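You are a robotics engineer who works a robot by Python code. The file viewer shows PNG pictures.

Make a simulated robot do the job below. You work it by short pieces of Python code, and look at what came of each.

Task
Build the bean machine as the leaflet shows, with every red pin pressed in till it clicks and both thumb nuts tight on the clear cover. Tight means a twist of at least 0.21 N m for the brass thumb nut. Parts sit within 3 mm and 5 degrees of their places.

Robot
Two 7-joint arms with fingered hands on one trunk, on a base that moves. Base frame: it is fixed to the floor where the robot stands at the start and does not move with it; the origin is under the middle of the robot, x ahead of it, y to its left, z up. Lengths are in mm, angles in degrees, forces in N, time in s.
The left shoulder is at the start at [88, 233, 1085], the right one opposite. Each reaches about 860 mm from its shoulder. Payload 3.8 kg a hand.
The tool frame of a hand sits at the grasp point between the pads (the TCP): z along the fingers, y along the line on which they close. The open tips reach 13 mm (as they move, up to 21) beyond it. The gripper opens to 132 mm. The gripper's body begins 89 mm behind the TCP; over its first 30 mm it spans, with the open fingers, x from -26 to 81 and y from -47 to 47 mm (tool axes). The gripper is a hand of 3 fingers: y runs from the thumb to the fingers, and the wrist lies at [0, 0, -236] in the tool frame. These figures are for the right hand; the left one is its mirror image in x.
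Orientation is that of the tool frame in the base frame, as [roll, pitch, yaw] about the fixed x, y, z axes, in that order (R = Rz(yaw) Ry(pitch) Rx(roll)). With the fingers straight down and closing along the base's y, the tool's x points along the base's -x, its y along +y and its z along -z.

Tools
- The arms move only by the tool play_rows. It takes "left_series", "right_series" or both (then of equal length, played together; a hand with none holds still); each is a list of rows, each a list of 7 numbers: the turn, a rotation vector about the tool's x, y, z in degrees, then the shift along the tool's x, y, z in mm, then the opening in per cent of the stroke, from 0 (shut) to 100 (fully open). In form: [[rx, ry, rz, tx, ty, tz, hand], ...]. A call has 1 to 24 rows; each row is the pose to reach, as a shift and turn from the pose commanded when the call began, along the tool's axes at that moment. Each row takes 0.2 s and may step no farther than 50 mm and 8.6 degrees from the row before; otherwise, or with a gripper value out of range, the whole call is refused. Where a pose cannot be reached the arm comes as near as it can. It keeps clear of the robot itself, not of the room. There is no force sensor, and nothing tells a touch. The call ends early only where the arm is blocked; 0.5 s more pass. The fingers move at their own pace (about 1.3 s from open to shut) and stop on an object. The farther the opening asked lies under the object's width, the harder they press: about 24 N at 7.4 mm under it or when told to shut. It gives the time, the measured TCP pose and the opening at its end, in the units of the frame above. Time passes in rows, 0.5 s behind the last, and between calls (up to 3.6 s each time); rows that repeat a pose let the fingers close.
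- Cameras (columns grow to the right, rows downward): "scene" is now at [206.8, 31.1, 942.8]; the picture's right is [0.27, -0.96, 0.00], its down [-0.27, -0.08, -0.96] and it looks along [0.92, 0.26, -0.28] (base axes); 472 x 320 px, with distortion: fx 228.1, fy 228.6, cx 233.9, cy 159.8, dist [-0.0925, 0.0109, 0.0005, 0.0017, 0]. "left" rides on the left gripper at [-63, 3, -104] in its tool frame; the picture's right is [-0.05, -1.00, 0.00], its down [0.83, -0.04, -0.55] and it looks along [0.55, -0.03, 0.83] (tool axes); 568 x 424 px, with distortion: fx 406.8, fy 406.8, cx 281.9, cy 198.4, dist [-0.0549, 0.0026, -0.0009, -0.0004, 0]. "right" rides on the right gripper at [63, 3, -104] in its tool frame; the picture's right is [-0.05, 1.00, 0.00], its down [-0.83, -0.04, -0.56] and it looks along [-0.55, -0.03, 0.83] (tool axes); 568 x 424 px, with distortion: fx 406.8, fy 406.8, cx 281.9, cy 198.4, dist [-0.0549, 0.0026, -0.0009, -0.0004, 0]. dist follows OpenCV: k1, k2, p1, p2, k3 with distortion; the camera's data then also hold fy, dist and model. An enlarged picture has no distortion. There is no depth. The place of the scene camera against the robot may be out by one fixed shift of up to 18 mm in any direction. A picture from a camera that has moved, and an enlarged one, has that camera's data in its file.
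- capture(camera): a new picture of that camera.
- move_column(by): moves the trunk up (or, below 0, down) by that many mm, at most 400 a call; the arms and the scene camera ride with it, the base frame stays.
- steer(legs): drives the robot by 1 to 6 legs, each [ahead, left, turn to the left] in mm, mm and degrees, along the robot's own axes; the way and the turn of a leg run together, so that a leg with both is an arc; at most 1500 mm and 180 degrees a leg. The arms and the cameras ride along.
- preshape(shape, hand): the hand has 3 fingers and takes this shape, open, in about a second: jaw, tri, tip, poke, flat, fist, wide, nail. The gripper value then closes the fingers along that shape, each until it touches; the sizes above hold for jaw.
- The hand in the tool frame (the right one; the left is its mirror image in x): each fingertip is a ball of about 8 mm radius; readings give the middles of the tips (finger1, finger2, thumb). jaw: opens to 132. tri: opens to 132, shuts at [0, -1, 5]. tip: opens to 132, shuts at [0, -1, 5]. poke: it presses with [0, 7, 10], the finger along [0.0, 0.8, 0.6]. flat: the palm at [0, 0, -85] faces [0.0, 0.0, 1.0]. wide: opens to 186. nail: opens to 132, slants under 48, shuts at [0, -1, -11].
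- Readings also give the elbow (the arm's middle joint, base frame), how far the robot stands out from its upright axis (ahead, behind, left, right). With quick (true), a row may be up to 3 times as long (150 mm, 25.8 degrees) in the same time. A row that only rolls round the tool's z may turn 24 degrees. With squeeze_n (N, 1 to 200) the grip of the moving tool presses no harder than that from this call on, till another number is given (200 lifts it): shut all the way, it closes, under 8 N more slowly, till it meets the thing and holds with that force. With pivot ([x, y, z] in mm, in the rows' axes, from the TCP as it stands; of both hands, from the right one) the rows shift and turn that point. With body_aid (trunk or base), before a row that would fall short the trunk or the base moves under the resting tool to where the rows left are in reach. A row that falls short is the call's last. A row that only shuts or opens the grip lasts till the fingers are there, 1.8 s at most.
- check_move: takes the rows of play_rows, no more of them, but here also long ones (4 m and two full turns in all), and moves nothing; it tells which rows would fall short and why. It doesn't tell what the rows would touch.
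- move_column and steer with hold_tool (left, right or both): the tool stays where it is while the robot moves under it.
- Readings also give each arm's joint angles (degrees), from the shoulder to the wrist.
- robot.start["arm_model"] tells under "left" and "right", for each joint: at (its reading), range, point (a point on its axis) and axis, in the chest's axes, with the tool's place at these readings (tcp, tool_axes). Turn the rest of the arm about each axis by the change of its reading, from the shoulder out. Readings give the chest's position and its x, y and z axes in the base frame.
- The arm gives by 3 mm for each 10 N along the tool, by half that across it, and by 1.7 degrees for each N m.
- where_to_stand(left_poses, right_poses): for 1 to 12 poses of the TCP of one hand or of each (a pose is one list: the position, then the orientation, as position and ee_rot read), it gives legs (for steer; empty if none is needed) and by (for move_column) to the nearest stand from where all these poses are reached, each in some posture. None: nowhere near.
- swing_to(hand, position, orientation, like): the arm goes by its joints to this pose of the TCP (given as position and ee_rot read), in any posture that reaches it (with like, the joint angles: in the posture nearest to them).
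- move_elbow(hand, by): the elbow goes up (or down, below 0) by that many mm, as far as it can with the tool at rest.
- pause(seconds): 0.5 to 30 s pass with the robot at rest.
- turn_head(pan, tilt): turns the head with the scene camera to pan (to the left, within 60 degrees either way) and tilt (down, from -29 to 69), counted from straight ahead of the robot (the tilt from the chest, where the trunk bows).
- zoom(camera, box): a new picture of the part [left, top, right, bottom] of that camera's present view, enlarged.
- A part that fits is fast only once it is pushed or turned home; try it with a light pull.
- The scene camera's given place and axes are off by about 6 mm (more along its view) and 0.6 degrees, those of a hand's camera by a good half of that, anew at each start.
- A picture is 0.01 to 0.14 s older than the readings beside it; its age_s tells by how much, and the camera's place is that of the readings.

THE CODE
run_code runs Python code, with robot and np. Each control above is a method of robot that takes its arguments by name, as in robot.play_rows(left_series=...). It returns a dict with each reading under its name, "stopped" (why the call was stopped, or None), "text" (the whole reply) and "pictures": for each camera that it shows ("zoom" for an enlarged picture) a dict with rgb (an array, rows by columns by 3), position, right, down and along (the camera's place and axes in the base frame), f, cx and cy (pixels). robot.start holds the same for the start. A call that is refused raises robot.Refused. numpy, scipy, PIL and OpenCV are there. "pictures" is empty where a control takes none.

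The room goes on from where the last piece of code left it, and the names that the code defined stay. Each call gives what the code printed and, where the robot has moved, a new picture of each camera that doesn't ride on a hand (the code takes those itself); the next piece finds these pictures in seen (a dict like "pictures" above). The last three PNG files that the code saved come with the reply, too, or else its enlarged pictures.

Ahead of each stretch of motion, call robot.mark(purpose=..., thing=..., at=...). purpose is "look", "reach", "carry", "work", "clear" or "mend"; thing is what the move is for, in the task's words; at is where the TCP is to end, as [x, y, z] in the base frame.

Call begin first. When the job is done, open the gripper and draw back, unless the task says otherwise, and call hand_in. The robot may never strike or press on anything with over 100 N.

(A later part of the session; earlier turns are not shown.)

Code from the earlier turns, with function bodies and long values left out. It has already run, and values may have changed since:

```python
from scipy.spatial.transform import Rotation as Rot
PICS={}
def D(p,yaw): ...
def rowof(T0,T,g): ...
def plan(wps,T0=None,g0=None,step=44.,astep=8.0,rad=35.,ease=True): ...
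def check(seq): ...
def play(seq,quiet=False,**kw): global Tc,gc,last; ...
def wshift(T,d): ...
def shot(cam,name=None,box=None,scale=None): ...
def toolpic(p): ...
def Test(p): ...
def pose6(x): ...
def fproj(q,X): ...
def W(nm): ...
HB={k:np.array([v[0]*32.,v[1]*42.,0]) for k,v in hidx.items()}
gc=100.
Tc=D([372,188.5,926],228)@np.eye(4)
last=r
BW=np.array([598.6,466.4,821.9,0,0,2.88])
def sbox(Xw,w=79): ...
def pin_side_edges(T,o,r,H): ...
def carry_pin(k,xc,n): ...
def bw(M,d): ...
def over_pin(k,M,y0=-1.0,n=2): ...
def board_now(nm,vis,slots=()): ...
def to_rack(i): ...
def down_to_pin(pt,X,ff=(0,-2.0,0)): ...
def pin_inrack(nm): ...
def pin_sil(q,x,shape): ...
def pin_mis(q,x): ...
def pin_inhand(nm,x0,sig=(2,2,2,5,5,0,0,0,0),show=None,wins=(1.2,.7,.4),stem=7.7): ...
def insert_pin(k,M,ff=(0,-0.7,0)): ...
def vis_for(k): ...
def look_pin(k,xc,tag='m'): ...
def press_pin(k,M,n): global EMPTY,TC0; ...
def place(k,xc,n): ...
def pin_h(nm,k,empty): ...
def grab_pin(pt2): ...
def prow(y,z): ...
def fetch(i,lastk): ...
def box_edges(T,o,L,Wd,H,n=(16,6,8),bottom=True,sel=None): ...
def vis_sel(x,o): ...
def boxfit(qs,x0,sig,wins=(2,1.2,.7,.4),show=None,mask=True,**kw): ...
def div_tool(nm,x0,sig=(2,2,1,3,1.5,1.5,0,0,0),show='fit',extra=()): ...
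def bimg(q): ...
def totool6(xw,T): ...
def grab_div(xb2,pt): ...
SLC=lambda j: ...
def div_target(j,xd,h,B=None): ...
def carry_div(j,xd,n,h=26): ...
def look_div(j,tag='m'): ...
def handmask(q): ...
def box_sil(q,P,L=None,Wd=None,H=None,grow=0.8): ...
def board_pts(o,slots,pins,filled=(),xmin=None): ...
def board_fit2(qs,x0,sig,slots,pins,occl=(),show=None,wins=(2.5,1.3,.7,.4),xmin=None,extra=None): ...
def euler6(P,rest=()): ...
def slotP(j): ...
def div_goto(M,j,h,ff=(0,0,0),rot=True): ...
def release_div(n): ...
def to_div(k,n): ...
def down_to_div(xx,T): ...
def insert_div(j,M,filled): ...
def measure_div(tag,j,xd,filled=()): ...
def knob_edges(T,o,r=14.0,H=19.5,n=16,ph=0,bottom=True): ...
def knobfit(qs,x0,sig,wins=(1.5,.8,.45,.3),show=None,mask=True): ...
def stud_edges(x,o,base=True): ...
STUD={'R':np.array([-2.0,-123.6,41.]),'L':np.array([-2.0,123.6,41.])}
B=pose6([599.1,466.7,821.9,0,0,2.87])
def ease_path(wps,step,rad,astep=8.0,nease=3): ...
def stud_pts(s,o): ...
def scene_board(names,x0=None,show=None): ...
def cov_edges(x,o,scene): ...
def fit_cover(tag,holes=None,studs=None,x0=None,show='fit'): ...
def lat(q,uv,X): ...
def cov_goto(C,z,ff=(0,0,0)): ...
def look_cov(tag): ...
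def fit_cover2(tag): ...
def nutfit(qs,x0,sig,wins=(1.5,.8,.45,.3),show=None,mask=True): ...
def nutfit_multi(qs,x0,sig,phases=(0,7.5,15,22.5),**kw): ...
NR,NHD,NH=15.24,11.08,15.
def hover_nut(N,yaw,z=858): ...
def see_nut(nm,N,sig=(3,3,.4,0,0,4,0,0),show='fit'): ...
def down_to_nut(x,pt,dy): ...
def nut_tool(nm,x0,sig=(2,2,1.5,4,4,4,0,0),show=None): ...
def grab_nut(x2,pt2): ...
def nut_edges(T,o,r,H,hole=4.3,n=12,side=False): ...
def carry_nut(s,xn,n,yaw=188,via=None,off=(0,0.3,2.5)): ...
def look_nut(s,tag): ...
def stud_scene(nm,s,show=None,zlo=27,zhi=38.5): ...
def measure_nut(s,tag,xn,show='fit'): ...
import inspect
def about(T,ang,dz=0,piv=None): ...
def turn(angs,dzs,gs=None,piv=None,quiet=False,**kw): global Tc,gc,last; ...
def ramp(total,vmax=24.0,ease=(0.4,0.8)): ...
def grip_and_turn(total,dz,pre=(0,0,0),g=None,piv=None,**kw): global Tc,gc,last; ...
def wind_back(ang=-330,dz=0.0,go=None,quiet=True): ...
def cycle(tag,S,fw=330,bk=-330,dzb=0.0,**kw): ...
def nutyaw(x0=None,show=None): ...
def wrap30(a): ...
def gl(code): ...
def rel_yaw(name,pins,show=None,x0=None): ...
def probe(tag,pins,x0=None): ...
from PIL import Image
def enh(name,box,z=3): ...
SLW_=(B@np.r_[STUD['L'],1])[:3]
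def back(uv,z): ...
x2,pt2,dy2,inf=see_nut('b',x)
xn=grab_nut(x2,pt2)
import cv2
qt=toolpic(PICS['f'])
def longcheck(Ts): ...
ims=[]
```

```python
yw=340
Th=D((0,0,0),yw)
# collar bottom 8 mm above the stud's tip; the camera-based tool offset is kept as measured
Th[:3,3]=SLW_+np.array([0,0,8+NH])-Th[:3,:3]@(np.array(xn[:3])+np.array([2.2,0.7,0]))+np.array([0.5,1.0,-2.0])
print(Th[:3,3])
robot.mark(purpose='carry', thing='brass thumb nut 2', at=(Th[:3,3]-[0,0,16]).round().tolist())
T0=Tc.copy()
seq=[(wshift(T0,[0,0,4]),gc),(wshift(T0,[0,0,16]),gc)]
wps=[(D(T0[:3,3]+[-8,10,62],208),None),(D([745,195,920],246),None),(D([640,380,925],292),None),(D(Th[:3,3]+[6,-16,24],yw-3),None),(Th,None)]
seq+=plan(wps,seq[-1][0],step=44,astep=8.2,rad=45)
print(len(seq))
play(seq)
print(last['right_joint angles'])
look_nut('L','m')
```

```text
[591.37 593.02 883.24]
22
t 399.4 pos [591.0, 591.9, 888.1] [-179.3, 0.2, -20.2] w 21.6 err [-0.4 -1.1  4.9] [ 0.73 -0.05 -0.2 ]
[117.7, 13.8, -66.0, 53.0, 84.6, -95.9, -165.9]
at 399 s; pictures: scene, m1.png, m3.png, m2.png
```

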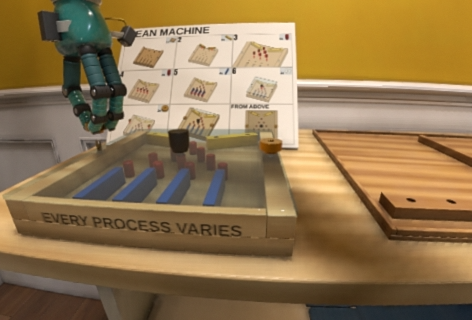

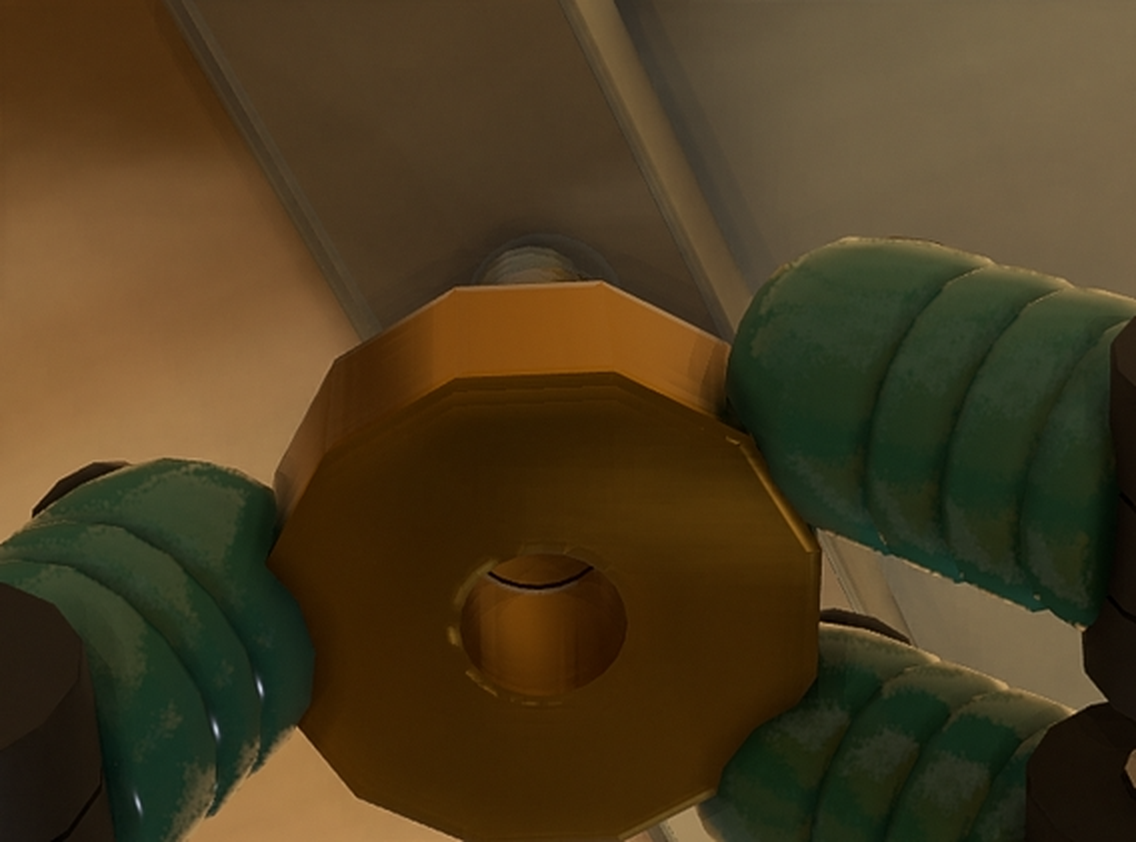

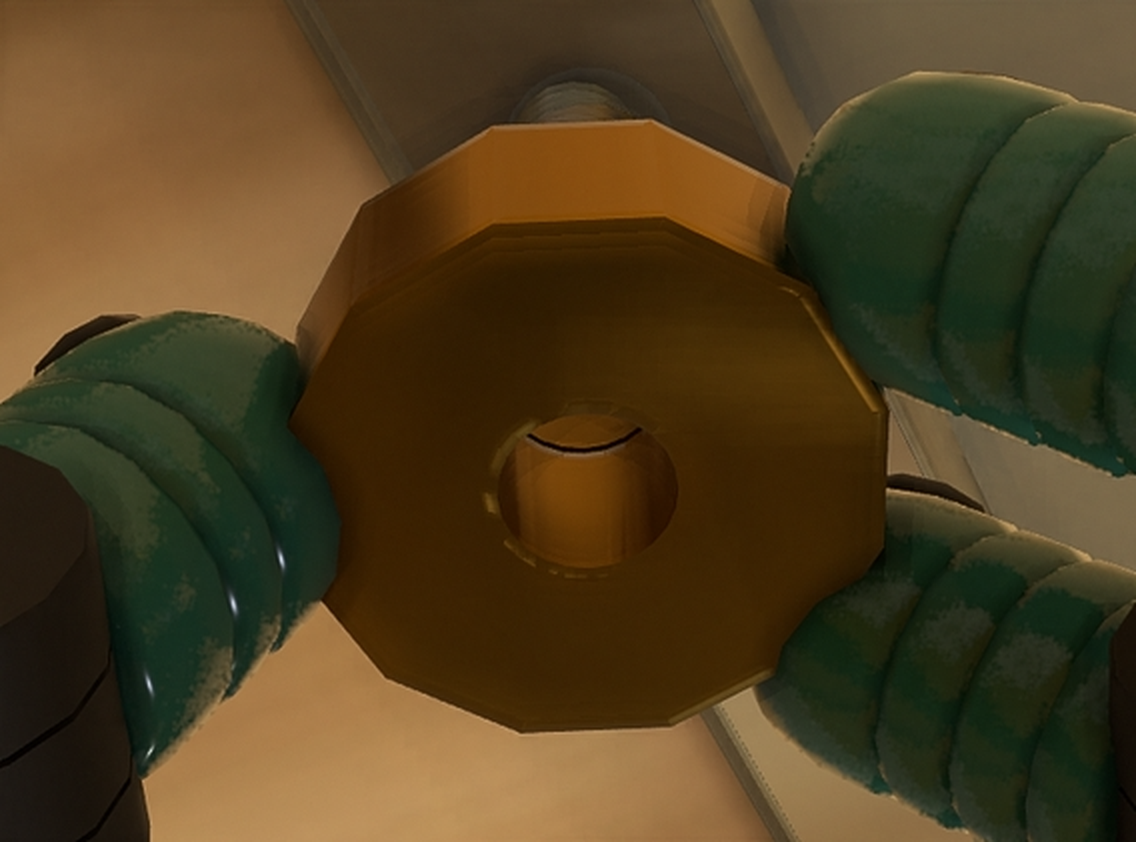

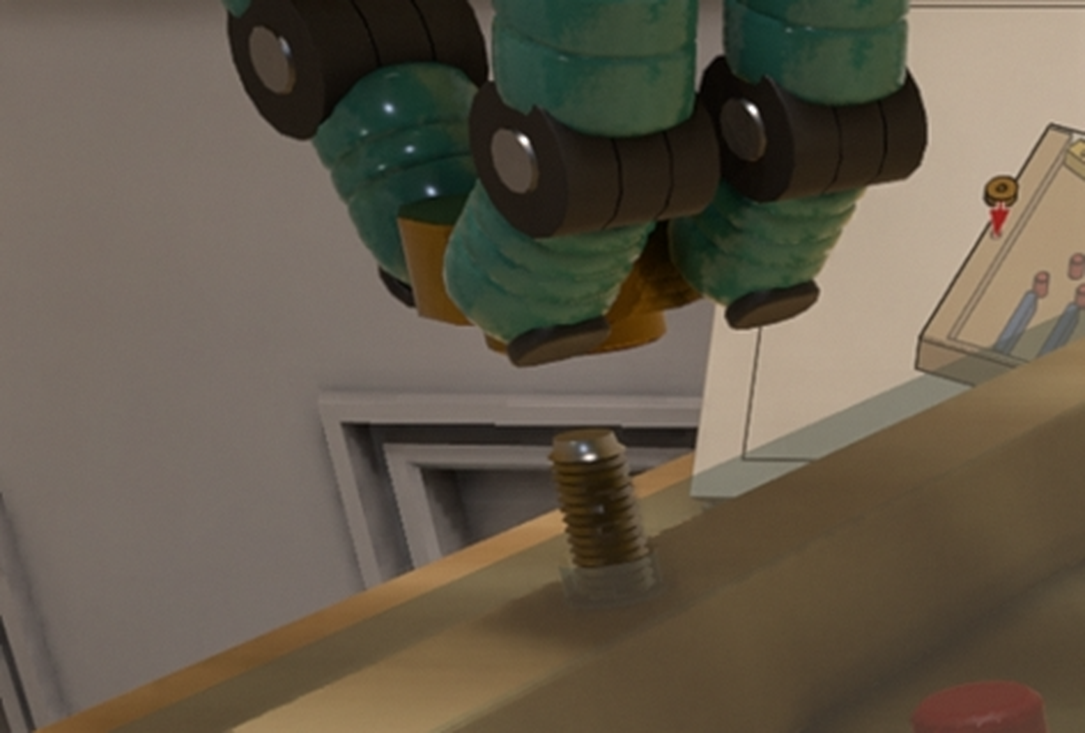

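```python
def collar_off(tag,xn0,pins,show=None):
    T=Test(PICS[tag+'0'])
    xb,sd,inf=board_fit2([W(tag+'0')],np.array(BW)+[0.5,0.4,0.1,0,0,0],[3,3,1.5,0.15,0.15,0.15],[],pins,show=show)
    xn2,sdn,infn=nut_tool(tag+'3',xn0,sig=(1.5,1.5,1,1.5,1.5,4,0,0))
    Pb=np.linalg.inv(pose6(xb))@T@pose6(xn2[:6])
    ch=(Pb@np.array([0,0,-NH,1]))[:3]-STUD['L']
    print('board',xb.round(2),sd.round(2),inf,'\n nut',xn2[:6].round(2),sdn[:6].round(2),infn,'\n collar off',ch.round(2),'tilt',np.degrees(Pb[:2,2]).round(2))
    return ch,xn2
ch,xn=collar_off('m',xn,['h3L','h3ML','h2L'],show='fit')
try:
    M2_=measure_nut('L','m',xn,show='fit2')
except Exception as e: print(e)
```

```text
board [597.34 468.94 822.24  -0.01  -0.04   2.86] [0.29 0.23 0.59 0.14 0.14 0.11] (54, 0.054) 
 nut [  -1.71    1.22   -0.63  179.43    0.91 -164.1 ] [0.12 0.1  0.3  0.81 1.16 0.85] (39, 0.005) 
 collar off [ 0.22 -0.94 10.2 ] tilt [ 0.33 -1.74]
m board [597.3  468.91 822.14  -0.    -0.02   2.87] (54, 0.06) 
 inhand [  -1.71    1.21   -0.63  179.54    0.93 -164.08] (39, 0.006) 
 collar hand [ 0.24 -0.92 10.29] tilt [ 0.39 -1.67] scene [ 0.15 -1.42 11.52] [ 0.76 -1.24] (9, 0.154)
at 399 s; pictures: fit.png, fit2.png
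```

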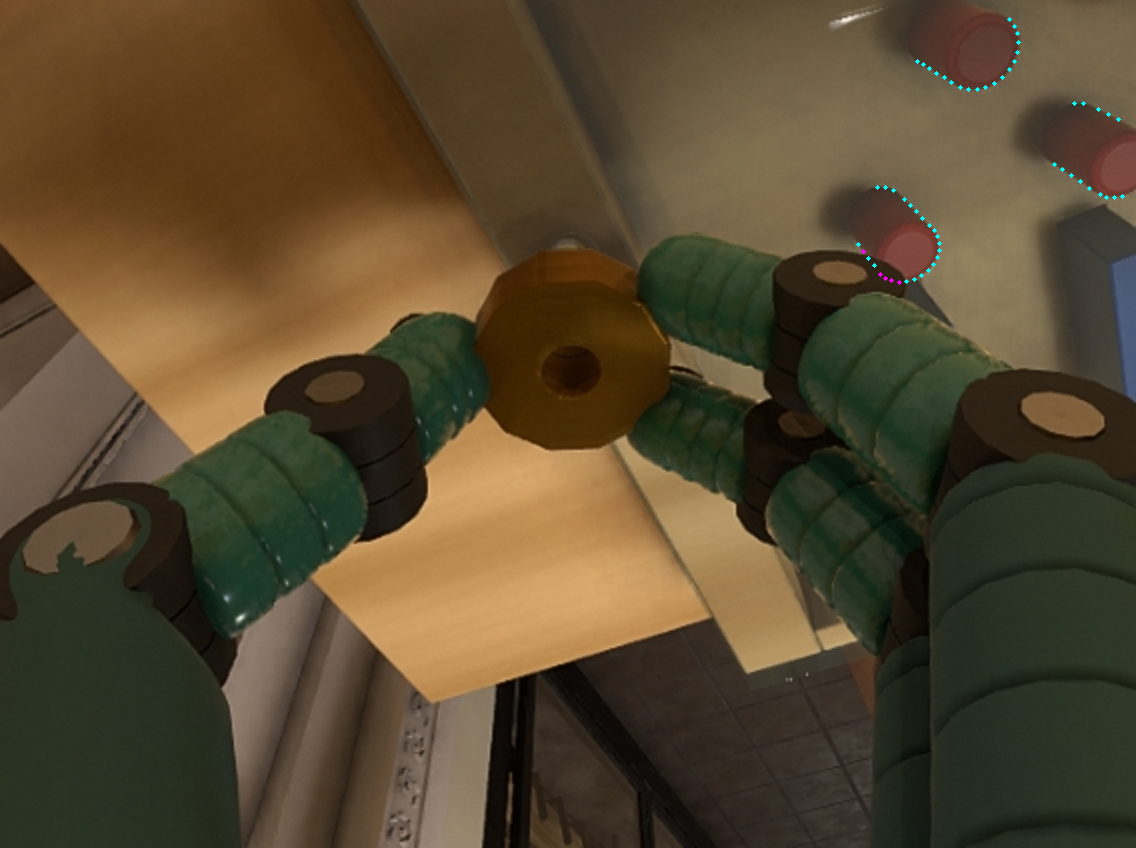

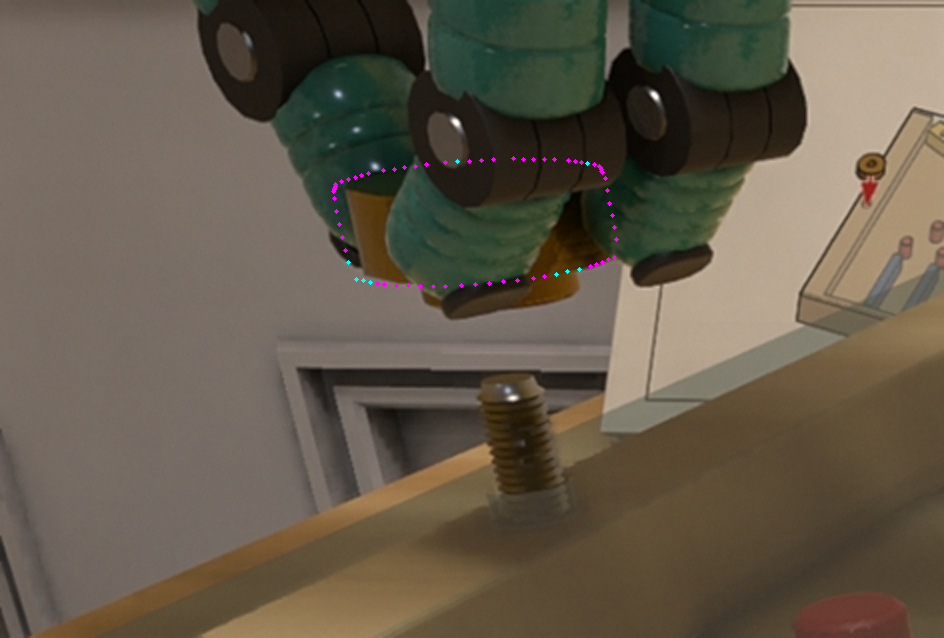

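```python
robot.mark(purpose='carry', thing='brass thumb nut 2', at=[591,593,868])
T0=Tc.copy()
pc=(T0@np.array([0.4,1.9,14.4,1]))[:3]
def tilt_about(T,rv,p):
    R_=Rot.from_rotvec(np.radians(rv)).as_matrix(); U=T.copy(); U[:3,:3]=R_@T[:3,:3]; U[:3,3]=p+R_@(T[:3,3]-p); return U
T1=wshift(tilt_about(T0,[-0.7,0,0],pc),[-0.2,0.9,0])
play([(wshift(T1,[0,0,-d]),gc) for d in (3.5,6.5,7.5)])
look_nut('L','m')
ch,xn=collar_off('m',xn,['h3L','h3ML','h2L'])
```

```text
t 400.2 pos [591.1, 591.7, 880.8] [179.8, 0.0, -20.4] w 21.6 err [-0.1 -2.4  5.1] [ 0.51  0.07 -0.4 ]
board [595.82 468.   822.47  -0.02  -0.05   2.84] [0.29 0.23 0.55 0.14 0.14 0.11] (54, 0.052) 
 nut [  -1.7     1.21   -0.62  179.55    0.97 -164.11] [0.12 0.1  0.3  0.81 1.17 0.85] (39, 0.007) 
 collar off [ 2.03 -0.18  3.15] tilt [ 0.52 -0.78]
at 400 s; pictures: scene, m1.png, m3.png, m2.png
```

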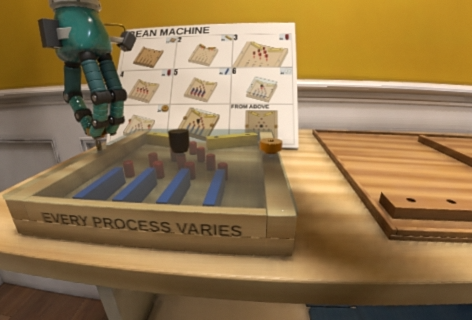

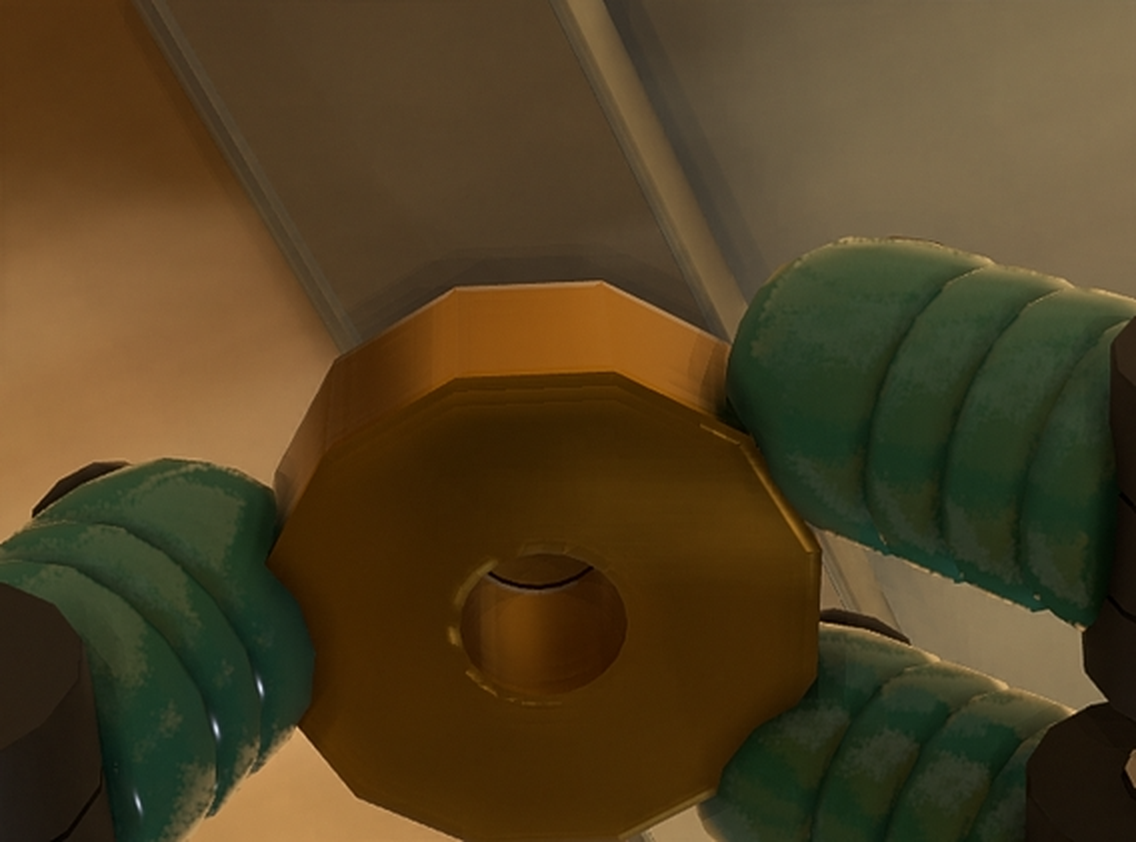

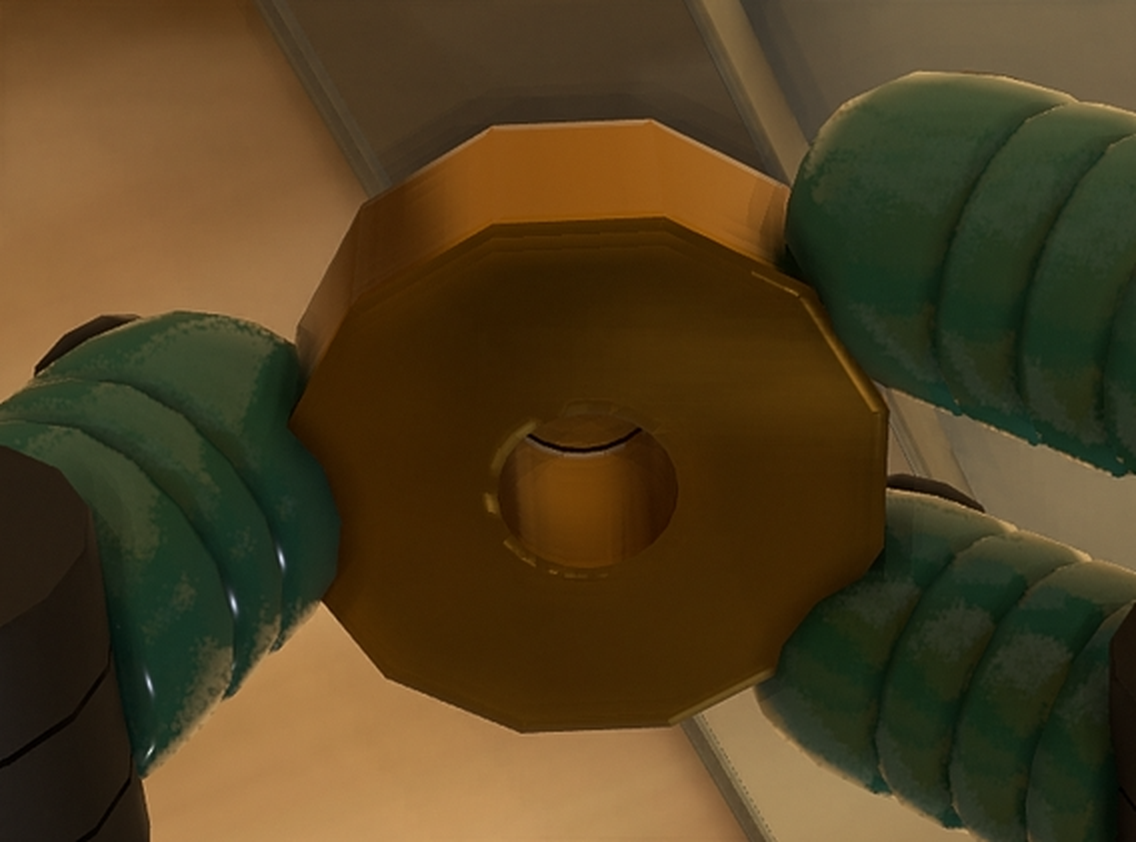

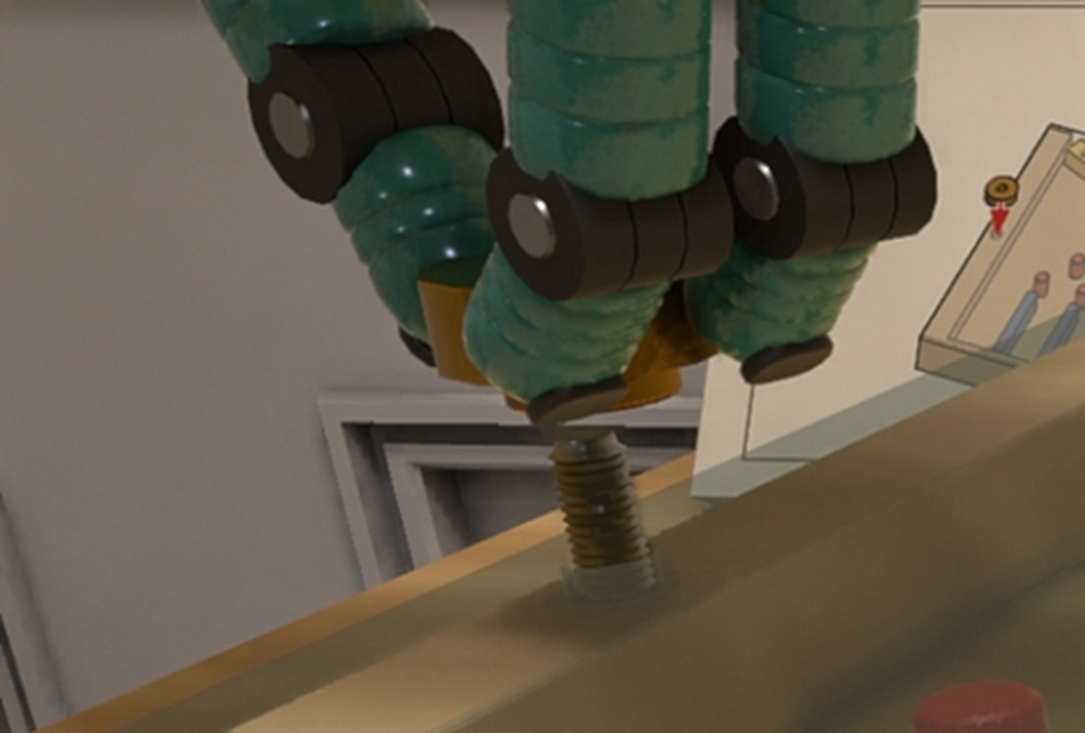

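```python
T0=Tc.copy()
play([(wshift(T0,[-1.2,0.3,-0.3]),gc),(wshift(T0,[-2.1,0.4,-1.0]),gc)])
look_nut('L','m')
ch,xn=collar_off('m',xn,['h3L','h3ML','h2L'])
```

```text
t 400.8 pos [592.0, 594.4, 881.0] [179.8, 0.0, -20.3] w 21.6 err [ 2.9 -0.1  6.3] [ 0.51  0.07 -0.3 ]
board [597.64 469.52 822.87  -0.02  -0.04   2.85] [0.27 0.21 0.5  0.14 0.14 0.11] (53, 0.048) 
 nut [  -1.69    1.21   -0.62  179.58    0.99 -164.09] [0.12 0.1  0.3  0.8  1.17 0.85] (39, 0.005) 
 collar off [0.67 1.02 2.05] tilt [ 0.54 -0.8 ]
at 401 s; pictures: scene, m1.png, m3.png, m2.png
```

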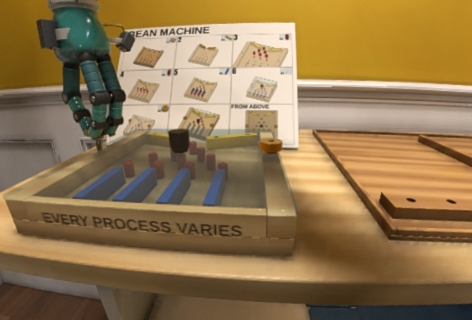

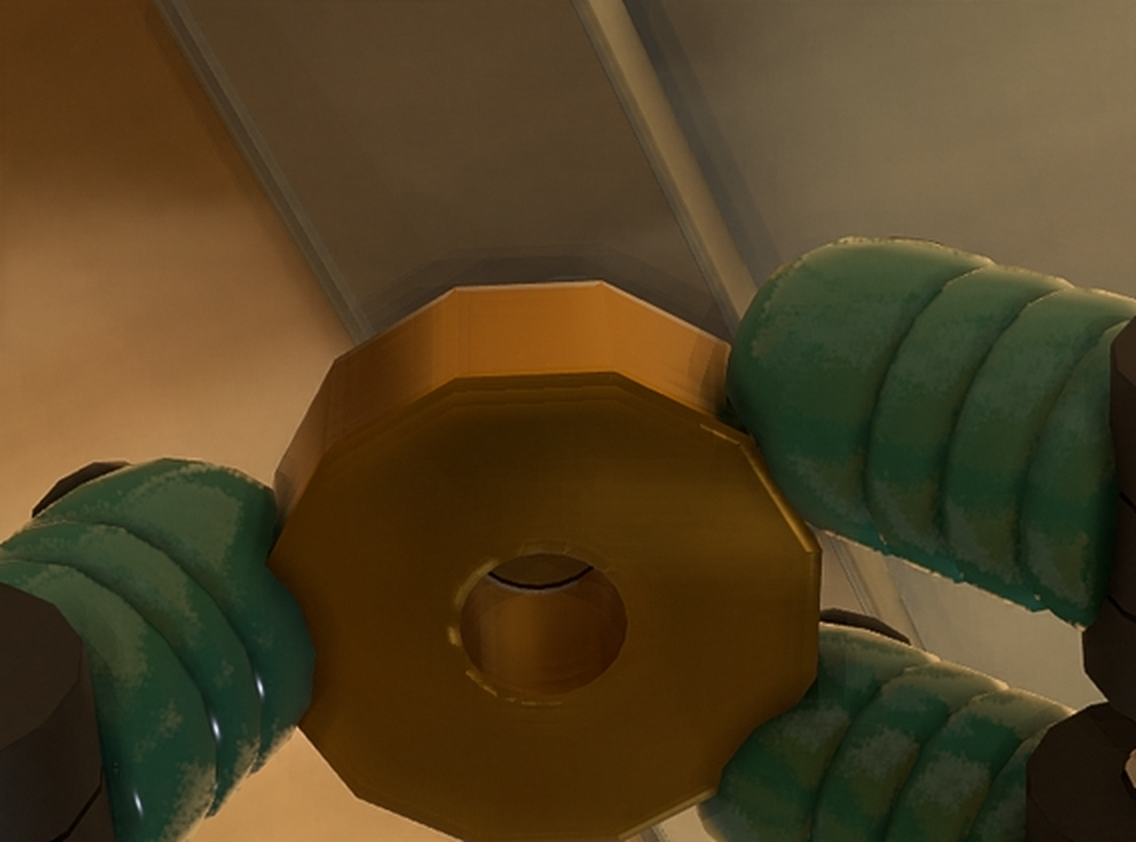

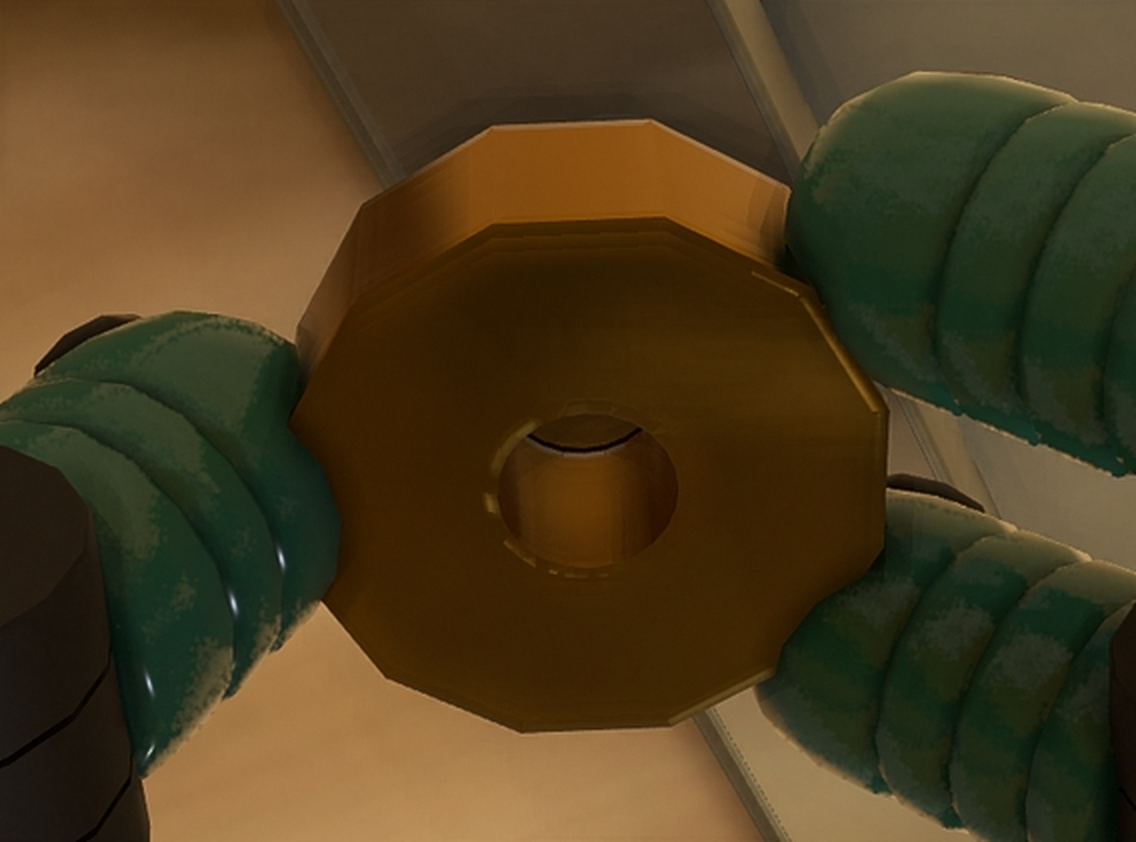

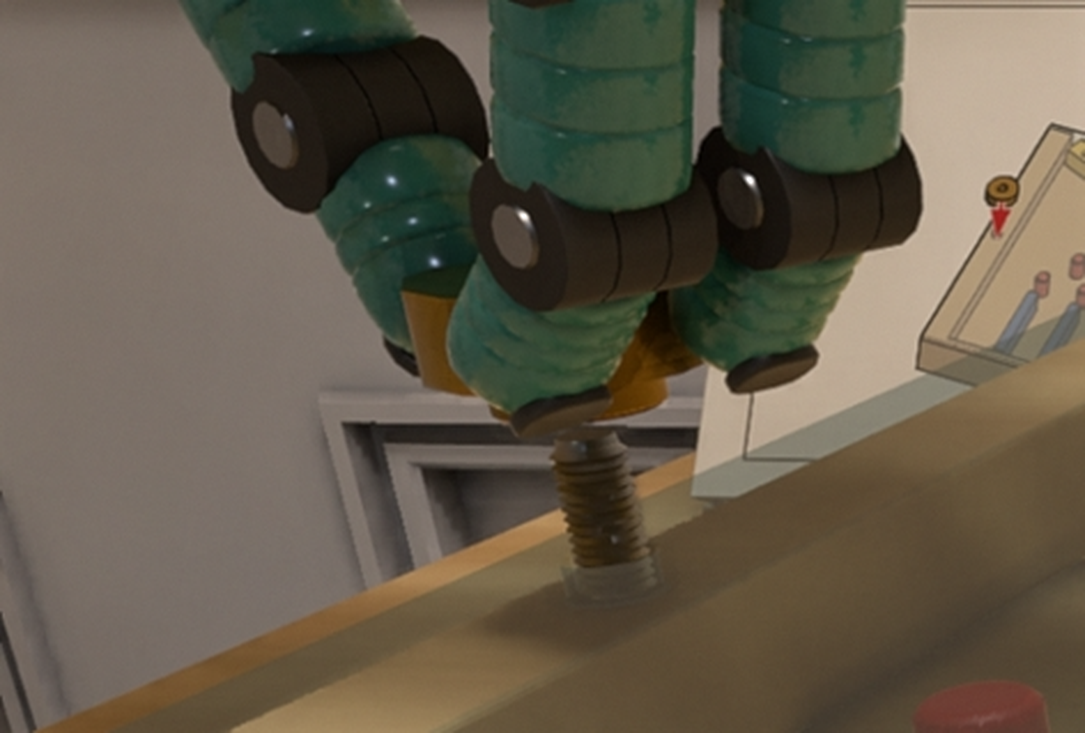

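```python
T0=Tc.copy()
play([(wshift(T0,[-0.9,-0.7,-0.8]),gc),(wshift(T0,[-1.0,-0.8,-2.0]),gc)])
look_nut('L','m')
ch,xn=collar_off('m',xn,['h3L','h3ML','h2L'])
```

```text
t 401.5 pos [589.2, 593.1, 876.6] [179.8, 0.0, -20.3] w 21.6 err [ 1.1 -0.6  3.9] [ 0.51  0.07 -0.3 ]
board [597.29 468.85 822.7   -0.02  -0.04   2.88] [0.3  0.23 0.56 0.14 0.14 0.11] (50, 0.063) 
 nut [  -1.69    1.21   -0.62  179.56    1.02 -164.09] [0.12 0.1  0.3  0.81 1.17 0.85] (39, 0.007) 
 collar off [-1.07 -0.1  -1.47] tilt [ 0.55 -0.87]
at 402 s; pictures: scene, m1.png, m3.png, m2.png
```

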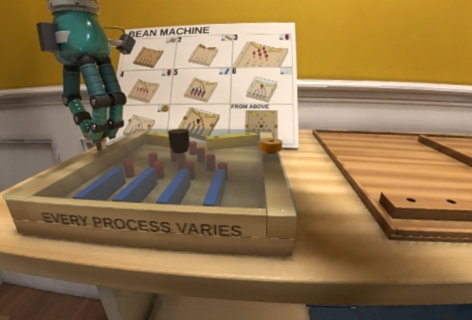

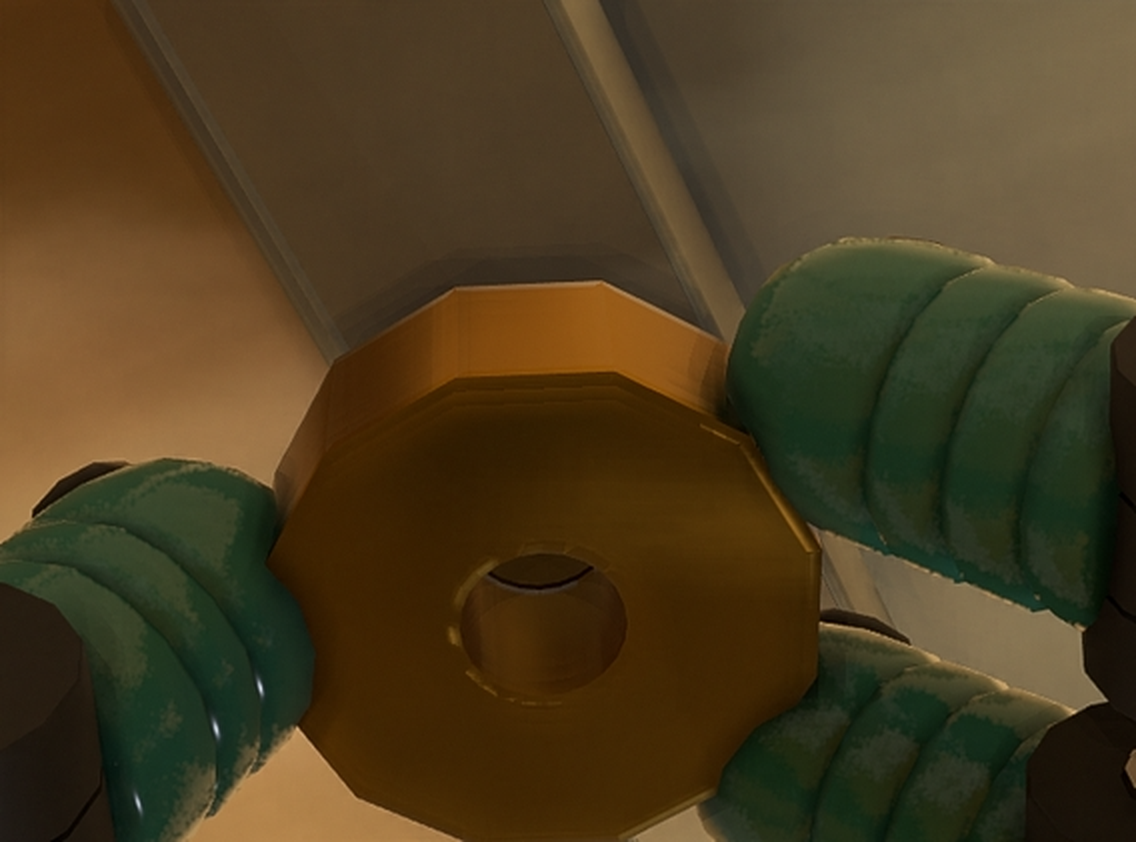

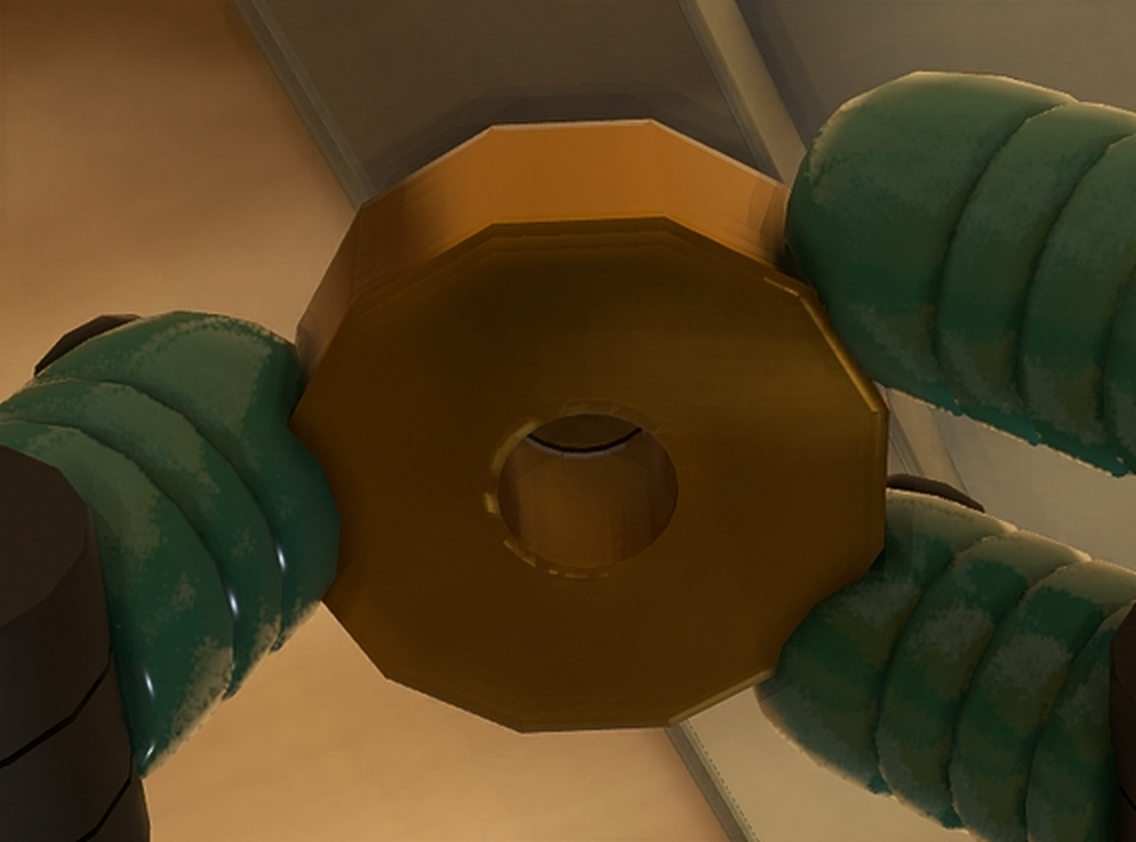

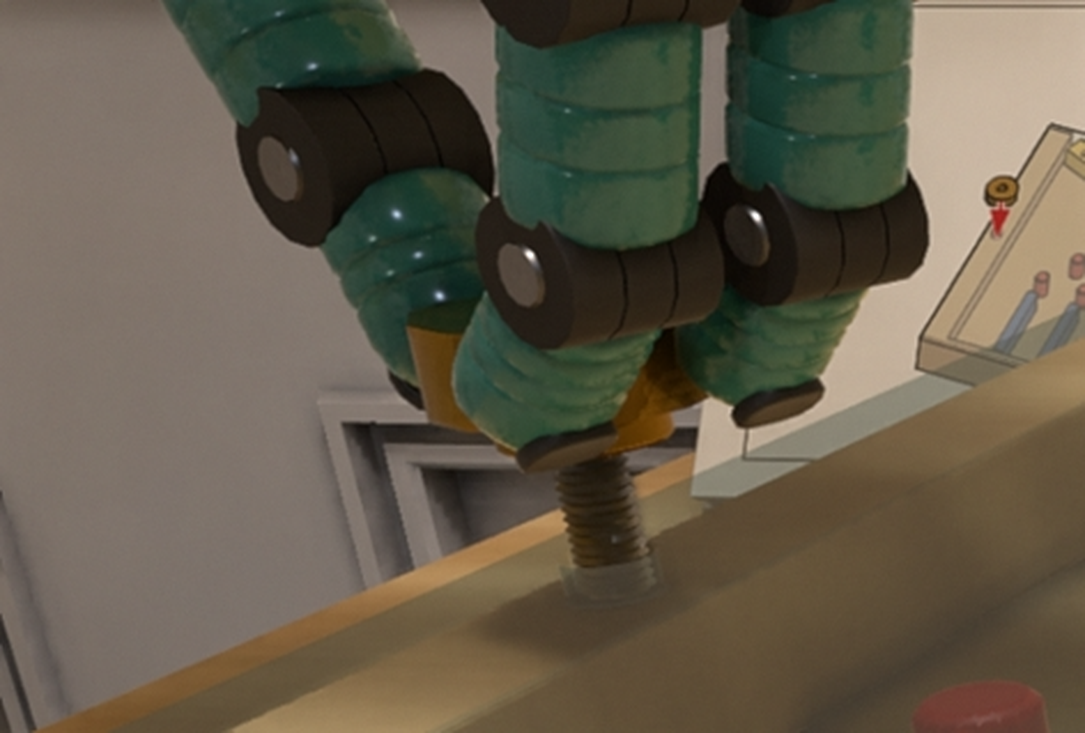

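```python
T0=Tc.copy()
play([(wshift(T0,[0.3,0.2,-1.5]),gc),(wshift(T0,[0.3,0.2,-3.5]),gc)])
look_nut('L','m')
ch,xn_=collar_off('m',xn,['h3L','h3ML','h2L'])
if ch[2]<-3.2 and abs(xn_[2]-xn[2])<0.7:
    T0=Tc.copy(); dz=-(8.9+ch[2])-0.5
    play([(wshift(T0,[0,0,dz*0.55]),gc),(wshift(T0,[0,0,dz]),gc)])
    look_nut('L','m')
    ch,xn_=collar_off('m',xn,['h3L','h3ML','h2L'])
```

```text
t 402.4 pos [588.7, 592.5, 874.2] [179.8, 0.0, -20.3] w 21.6 err [ 0.3 -1.4  5. ] [ 0.51  0.07 -0.3 ]
board [596.12 468.63 822.86  -0.01  -0.05   2.84] [0.3  0.23 0.53 0.14 0.14 0.11] (48, 0.048) 
 nut [  -1.69    1.21   -0.62  179.56    1.03 -164.09] [0.12 0.1  0.3  0.81 1.17 0.87] (39, 0.007) 
 collar off [-0.74  0.06 -4.31] tilt [ 0.56 -0.86]
t 403.1 pos [589.6, 592.9, 869.6] [179.8, 0.0, -20.3] w 21.0 err [ 1.2 -1.   5.5] [ 0.51  0.07 -0.3 ]
board [597.1  468.52 823.24  -0.01  -0.04   2.82] [0.3  0.22 0.49 0.14 0.14 0.12] (44, 0.065) 
 nut [  -1.71    0.97   -0.42  180.02    0.98 -163.94] [0.13 0.11 0.31 0.83 1.18 0.9 ] (38, 0.011) 
 collar off [-1.01  0.4  -9.44] tilt [ 0.79 -0.44]
at 403 s; pictures: scene, m1.png, m3.png, m2.png
```

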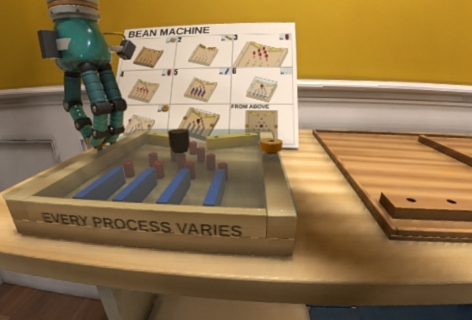

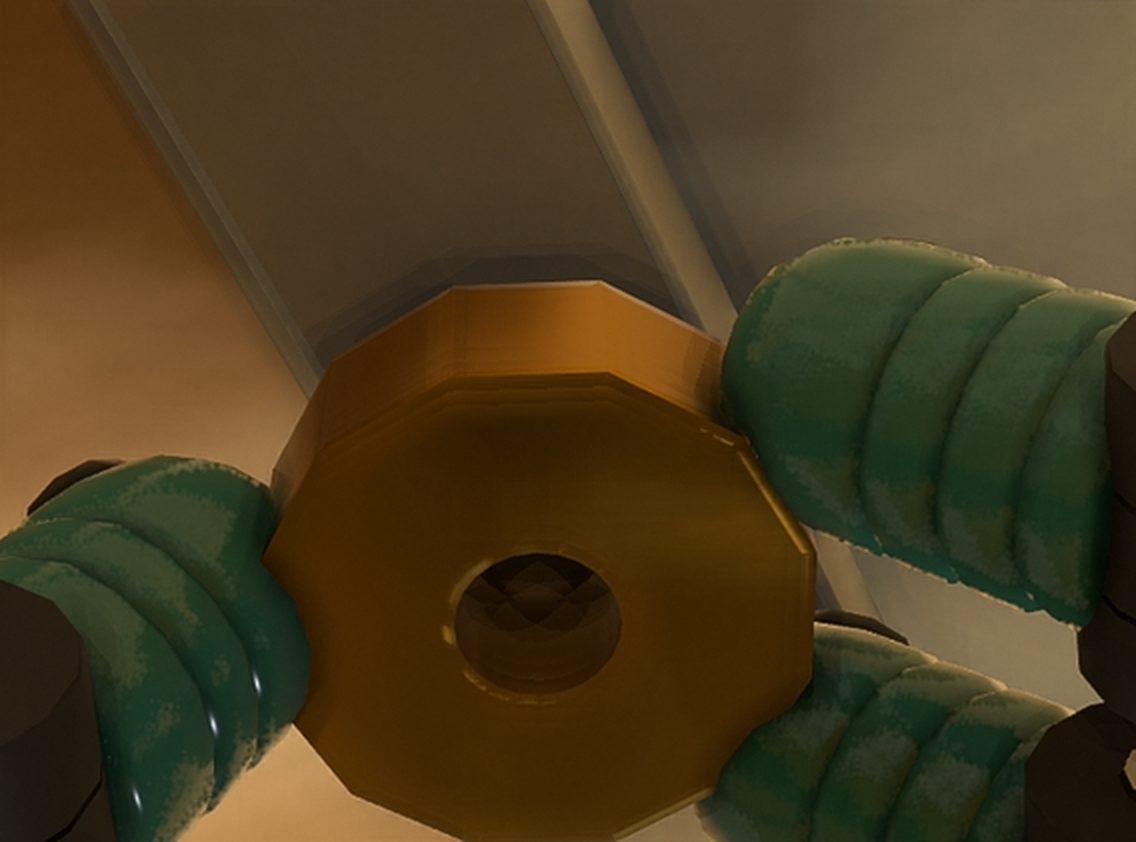

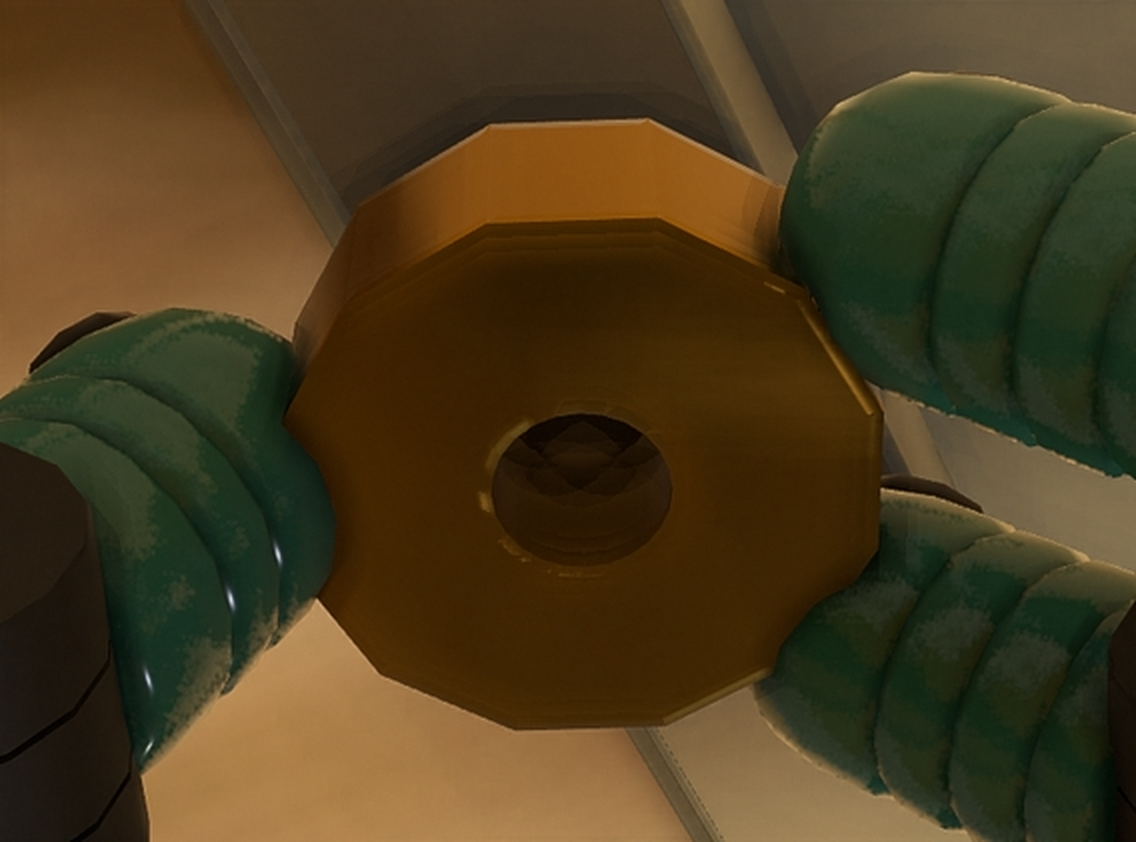

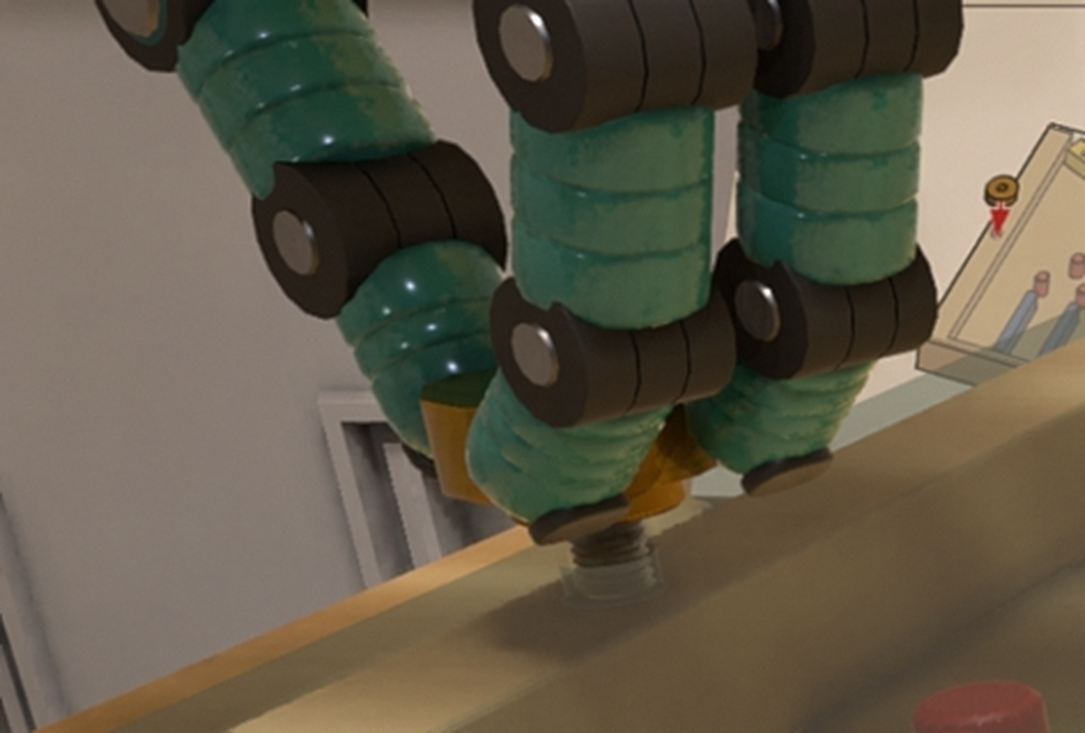

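```python
PIV=np.array([0.35,1.85,0])
robot.mark(purpose='work', thing='brass thumb nut 2 (screw it down)', at=[591,592,868])
A=ramp(330,23.8,(0.5,))
r=turn(list(A),list(np.minimum(A/60,1)*0.2+A*1.25/360))
LB=sbox(SLW_-np.array([0,0,3]),60)
a=shot('scene','a',LB)
print(nutyaw(xn))
```

```text
t 406.6 pos [587.7, 593.8, 867.1] [179.9, 0.2, 9.5] w 19.9 err [0.3 0.  4.3] [ 0.57  0.18 -0.5 ]
   q [112.1, 9.7, -55.2, 51.7, 71.8, -101.4, 162.7] tips [[12.9, 19.8, 5.0], [-11.9, 17.8, 4.9], [-0.1, -17.7, 4.0]]
(array([  -1.74,    1.45,   -0.3 ,  179.89,    0.55, -164.93,   15.24,   11.08]), (39, 0.01))
at 407 s; pictures: scene, a.png, c.png
```

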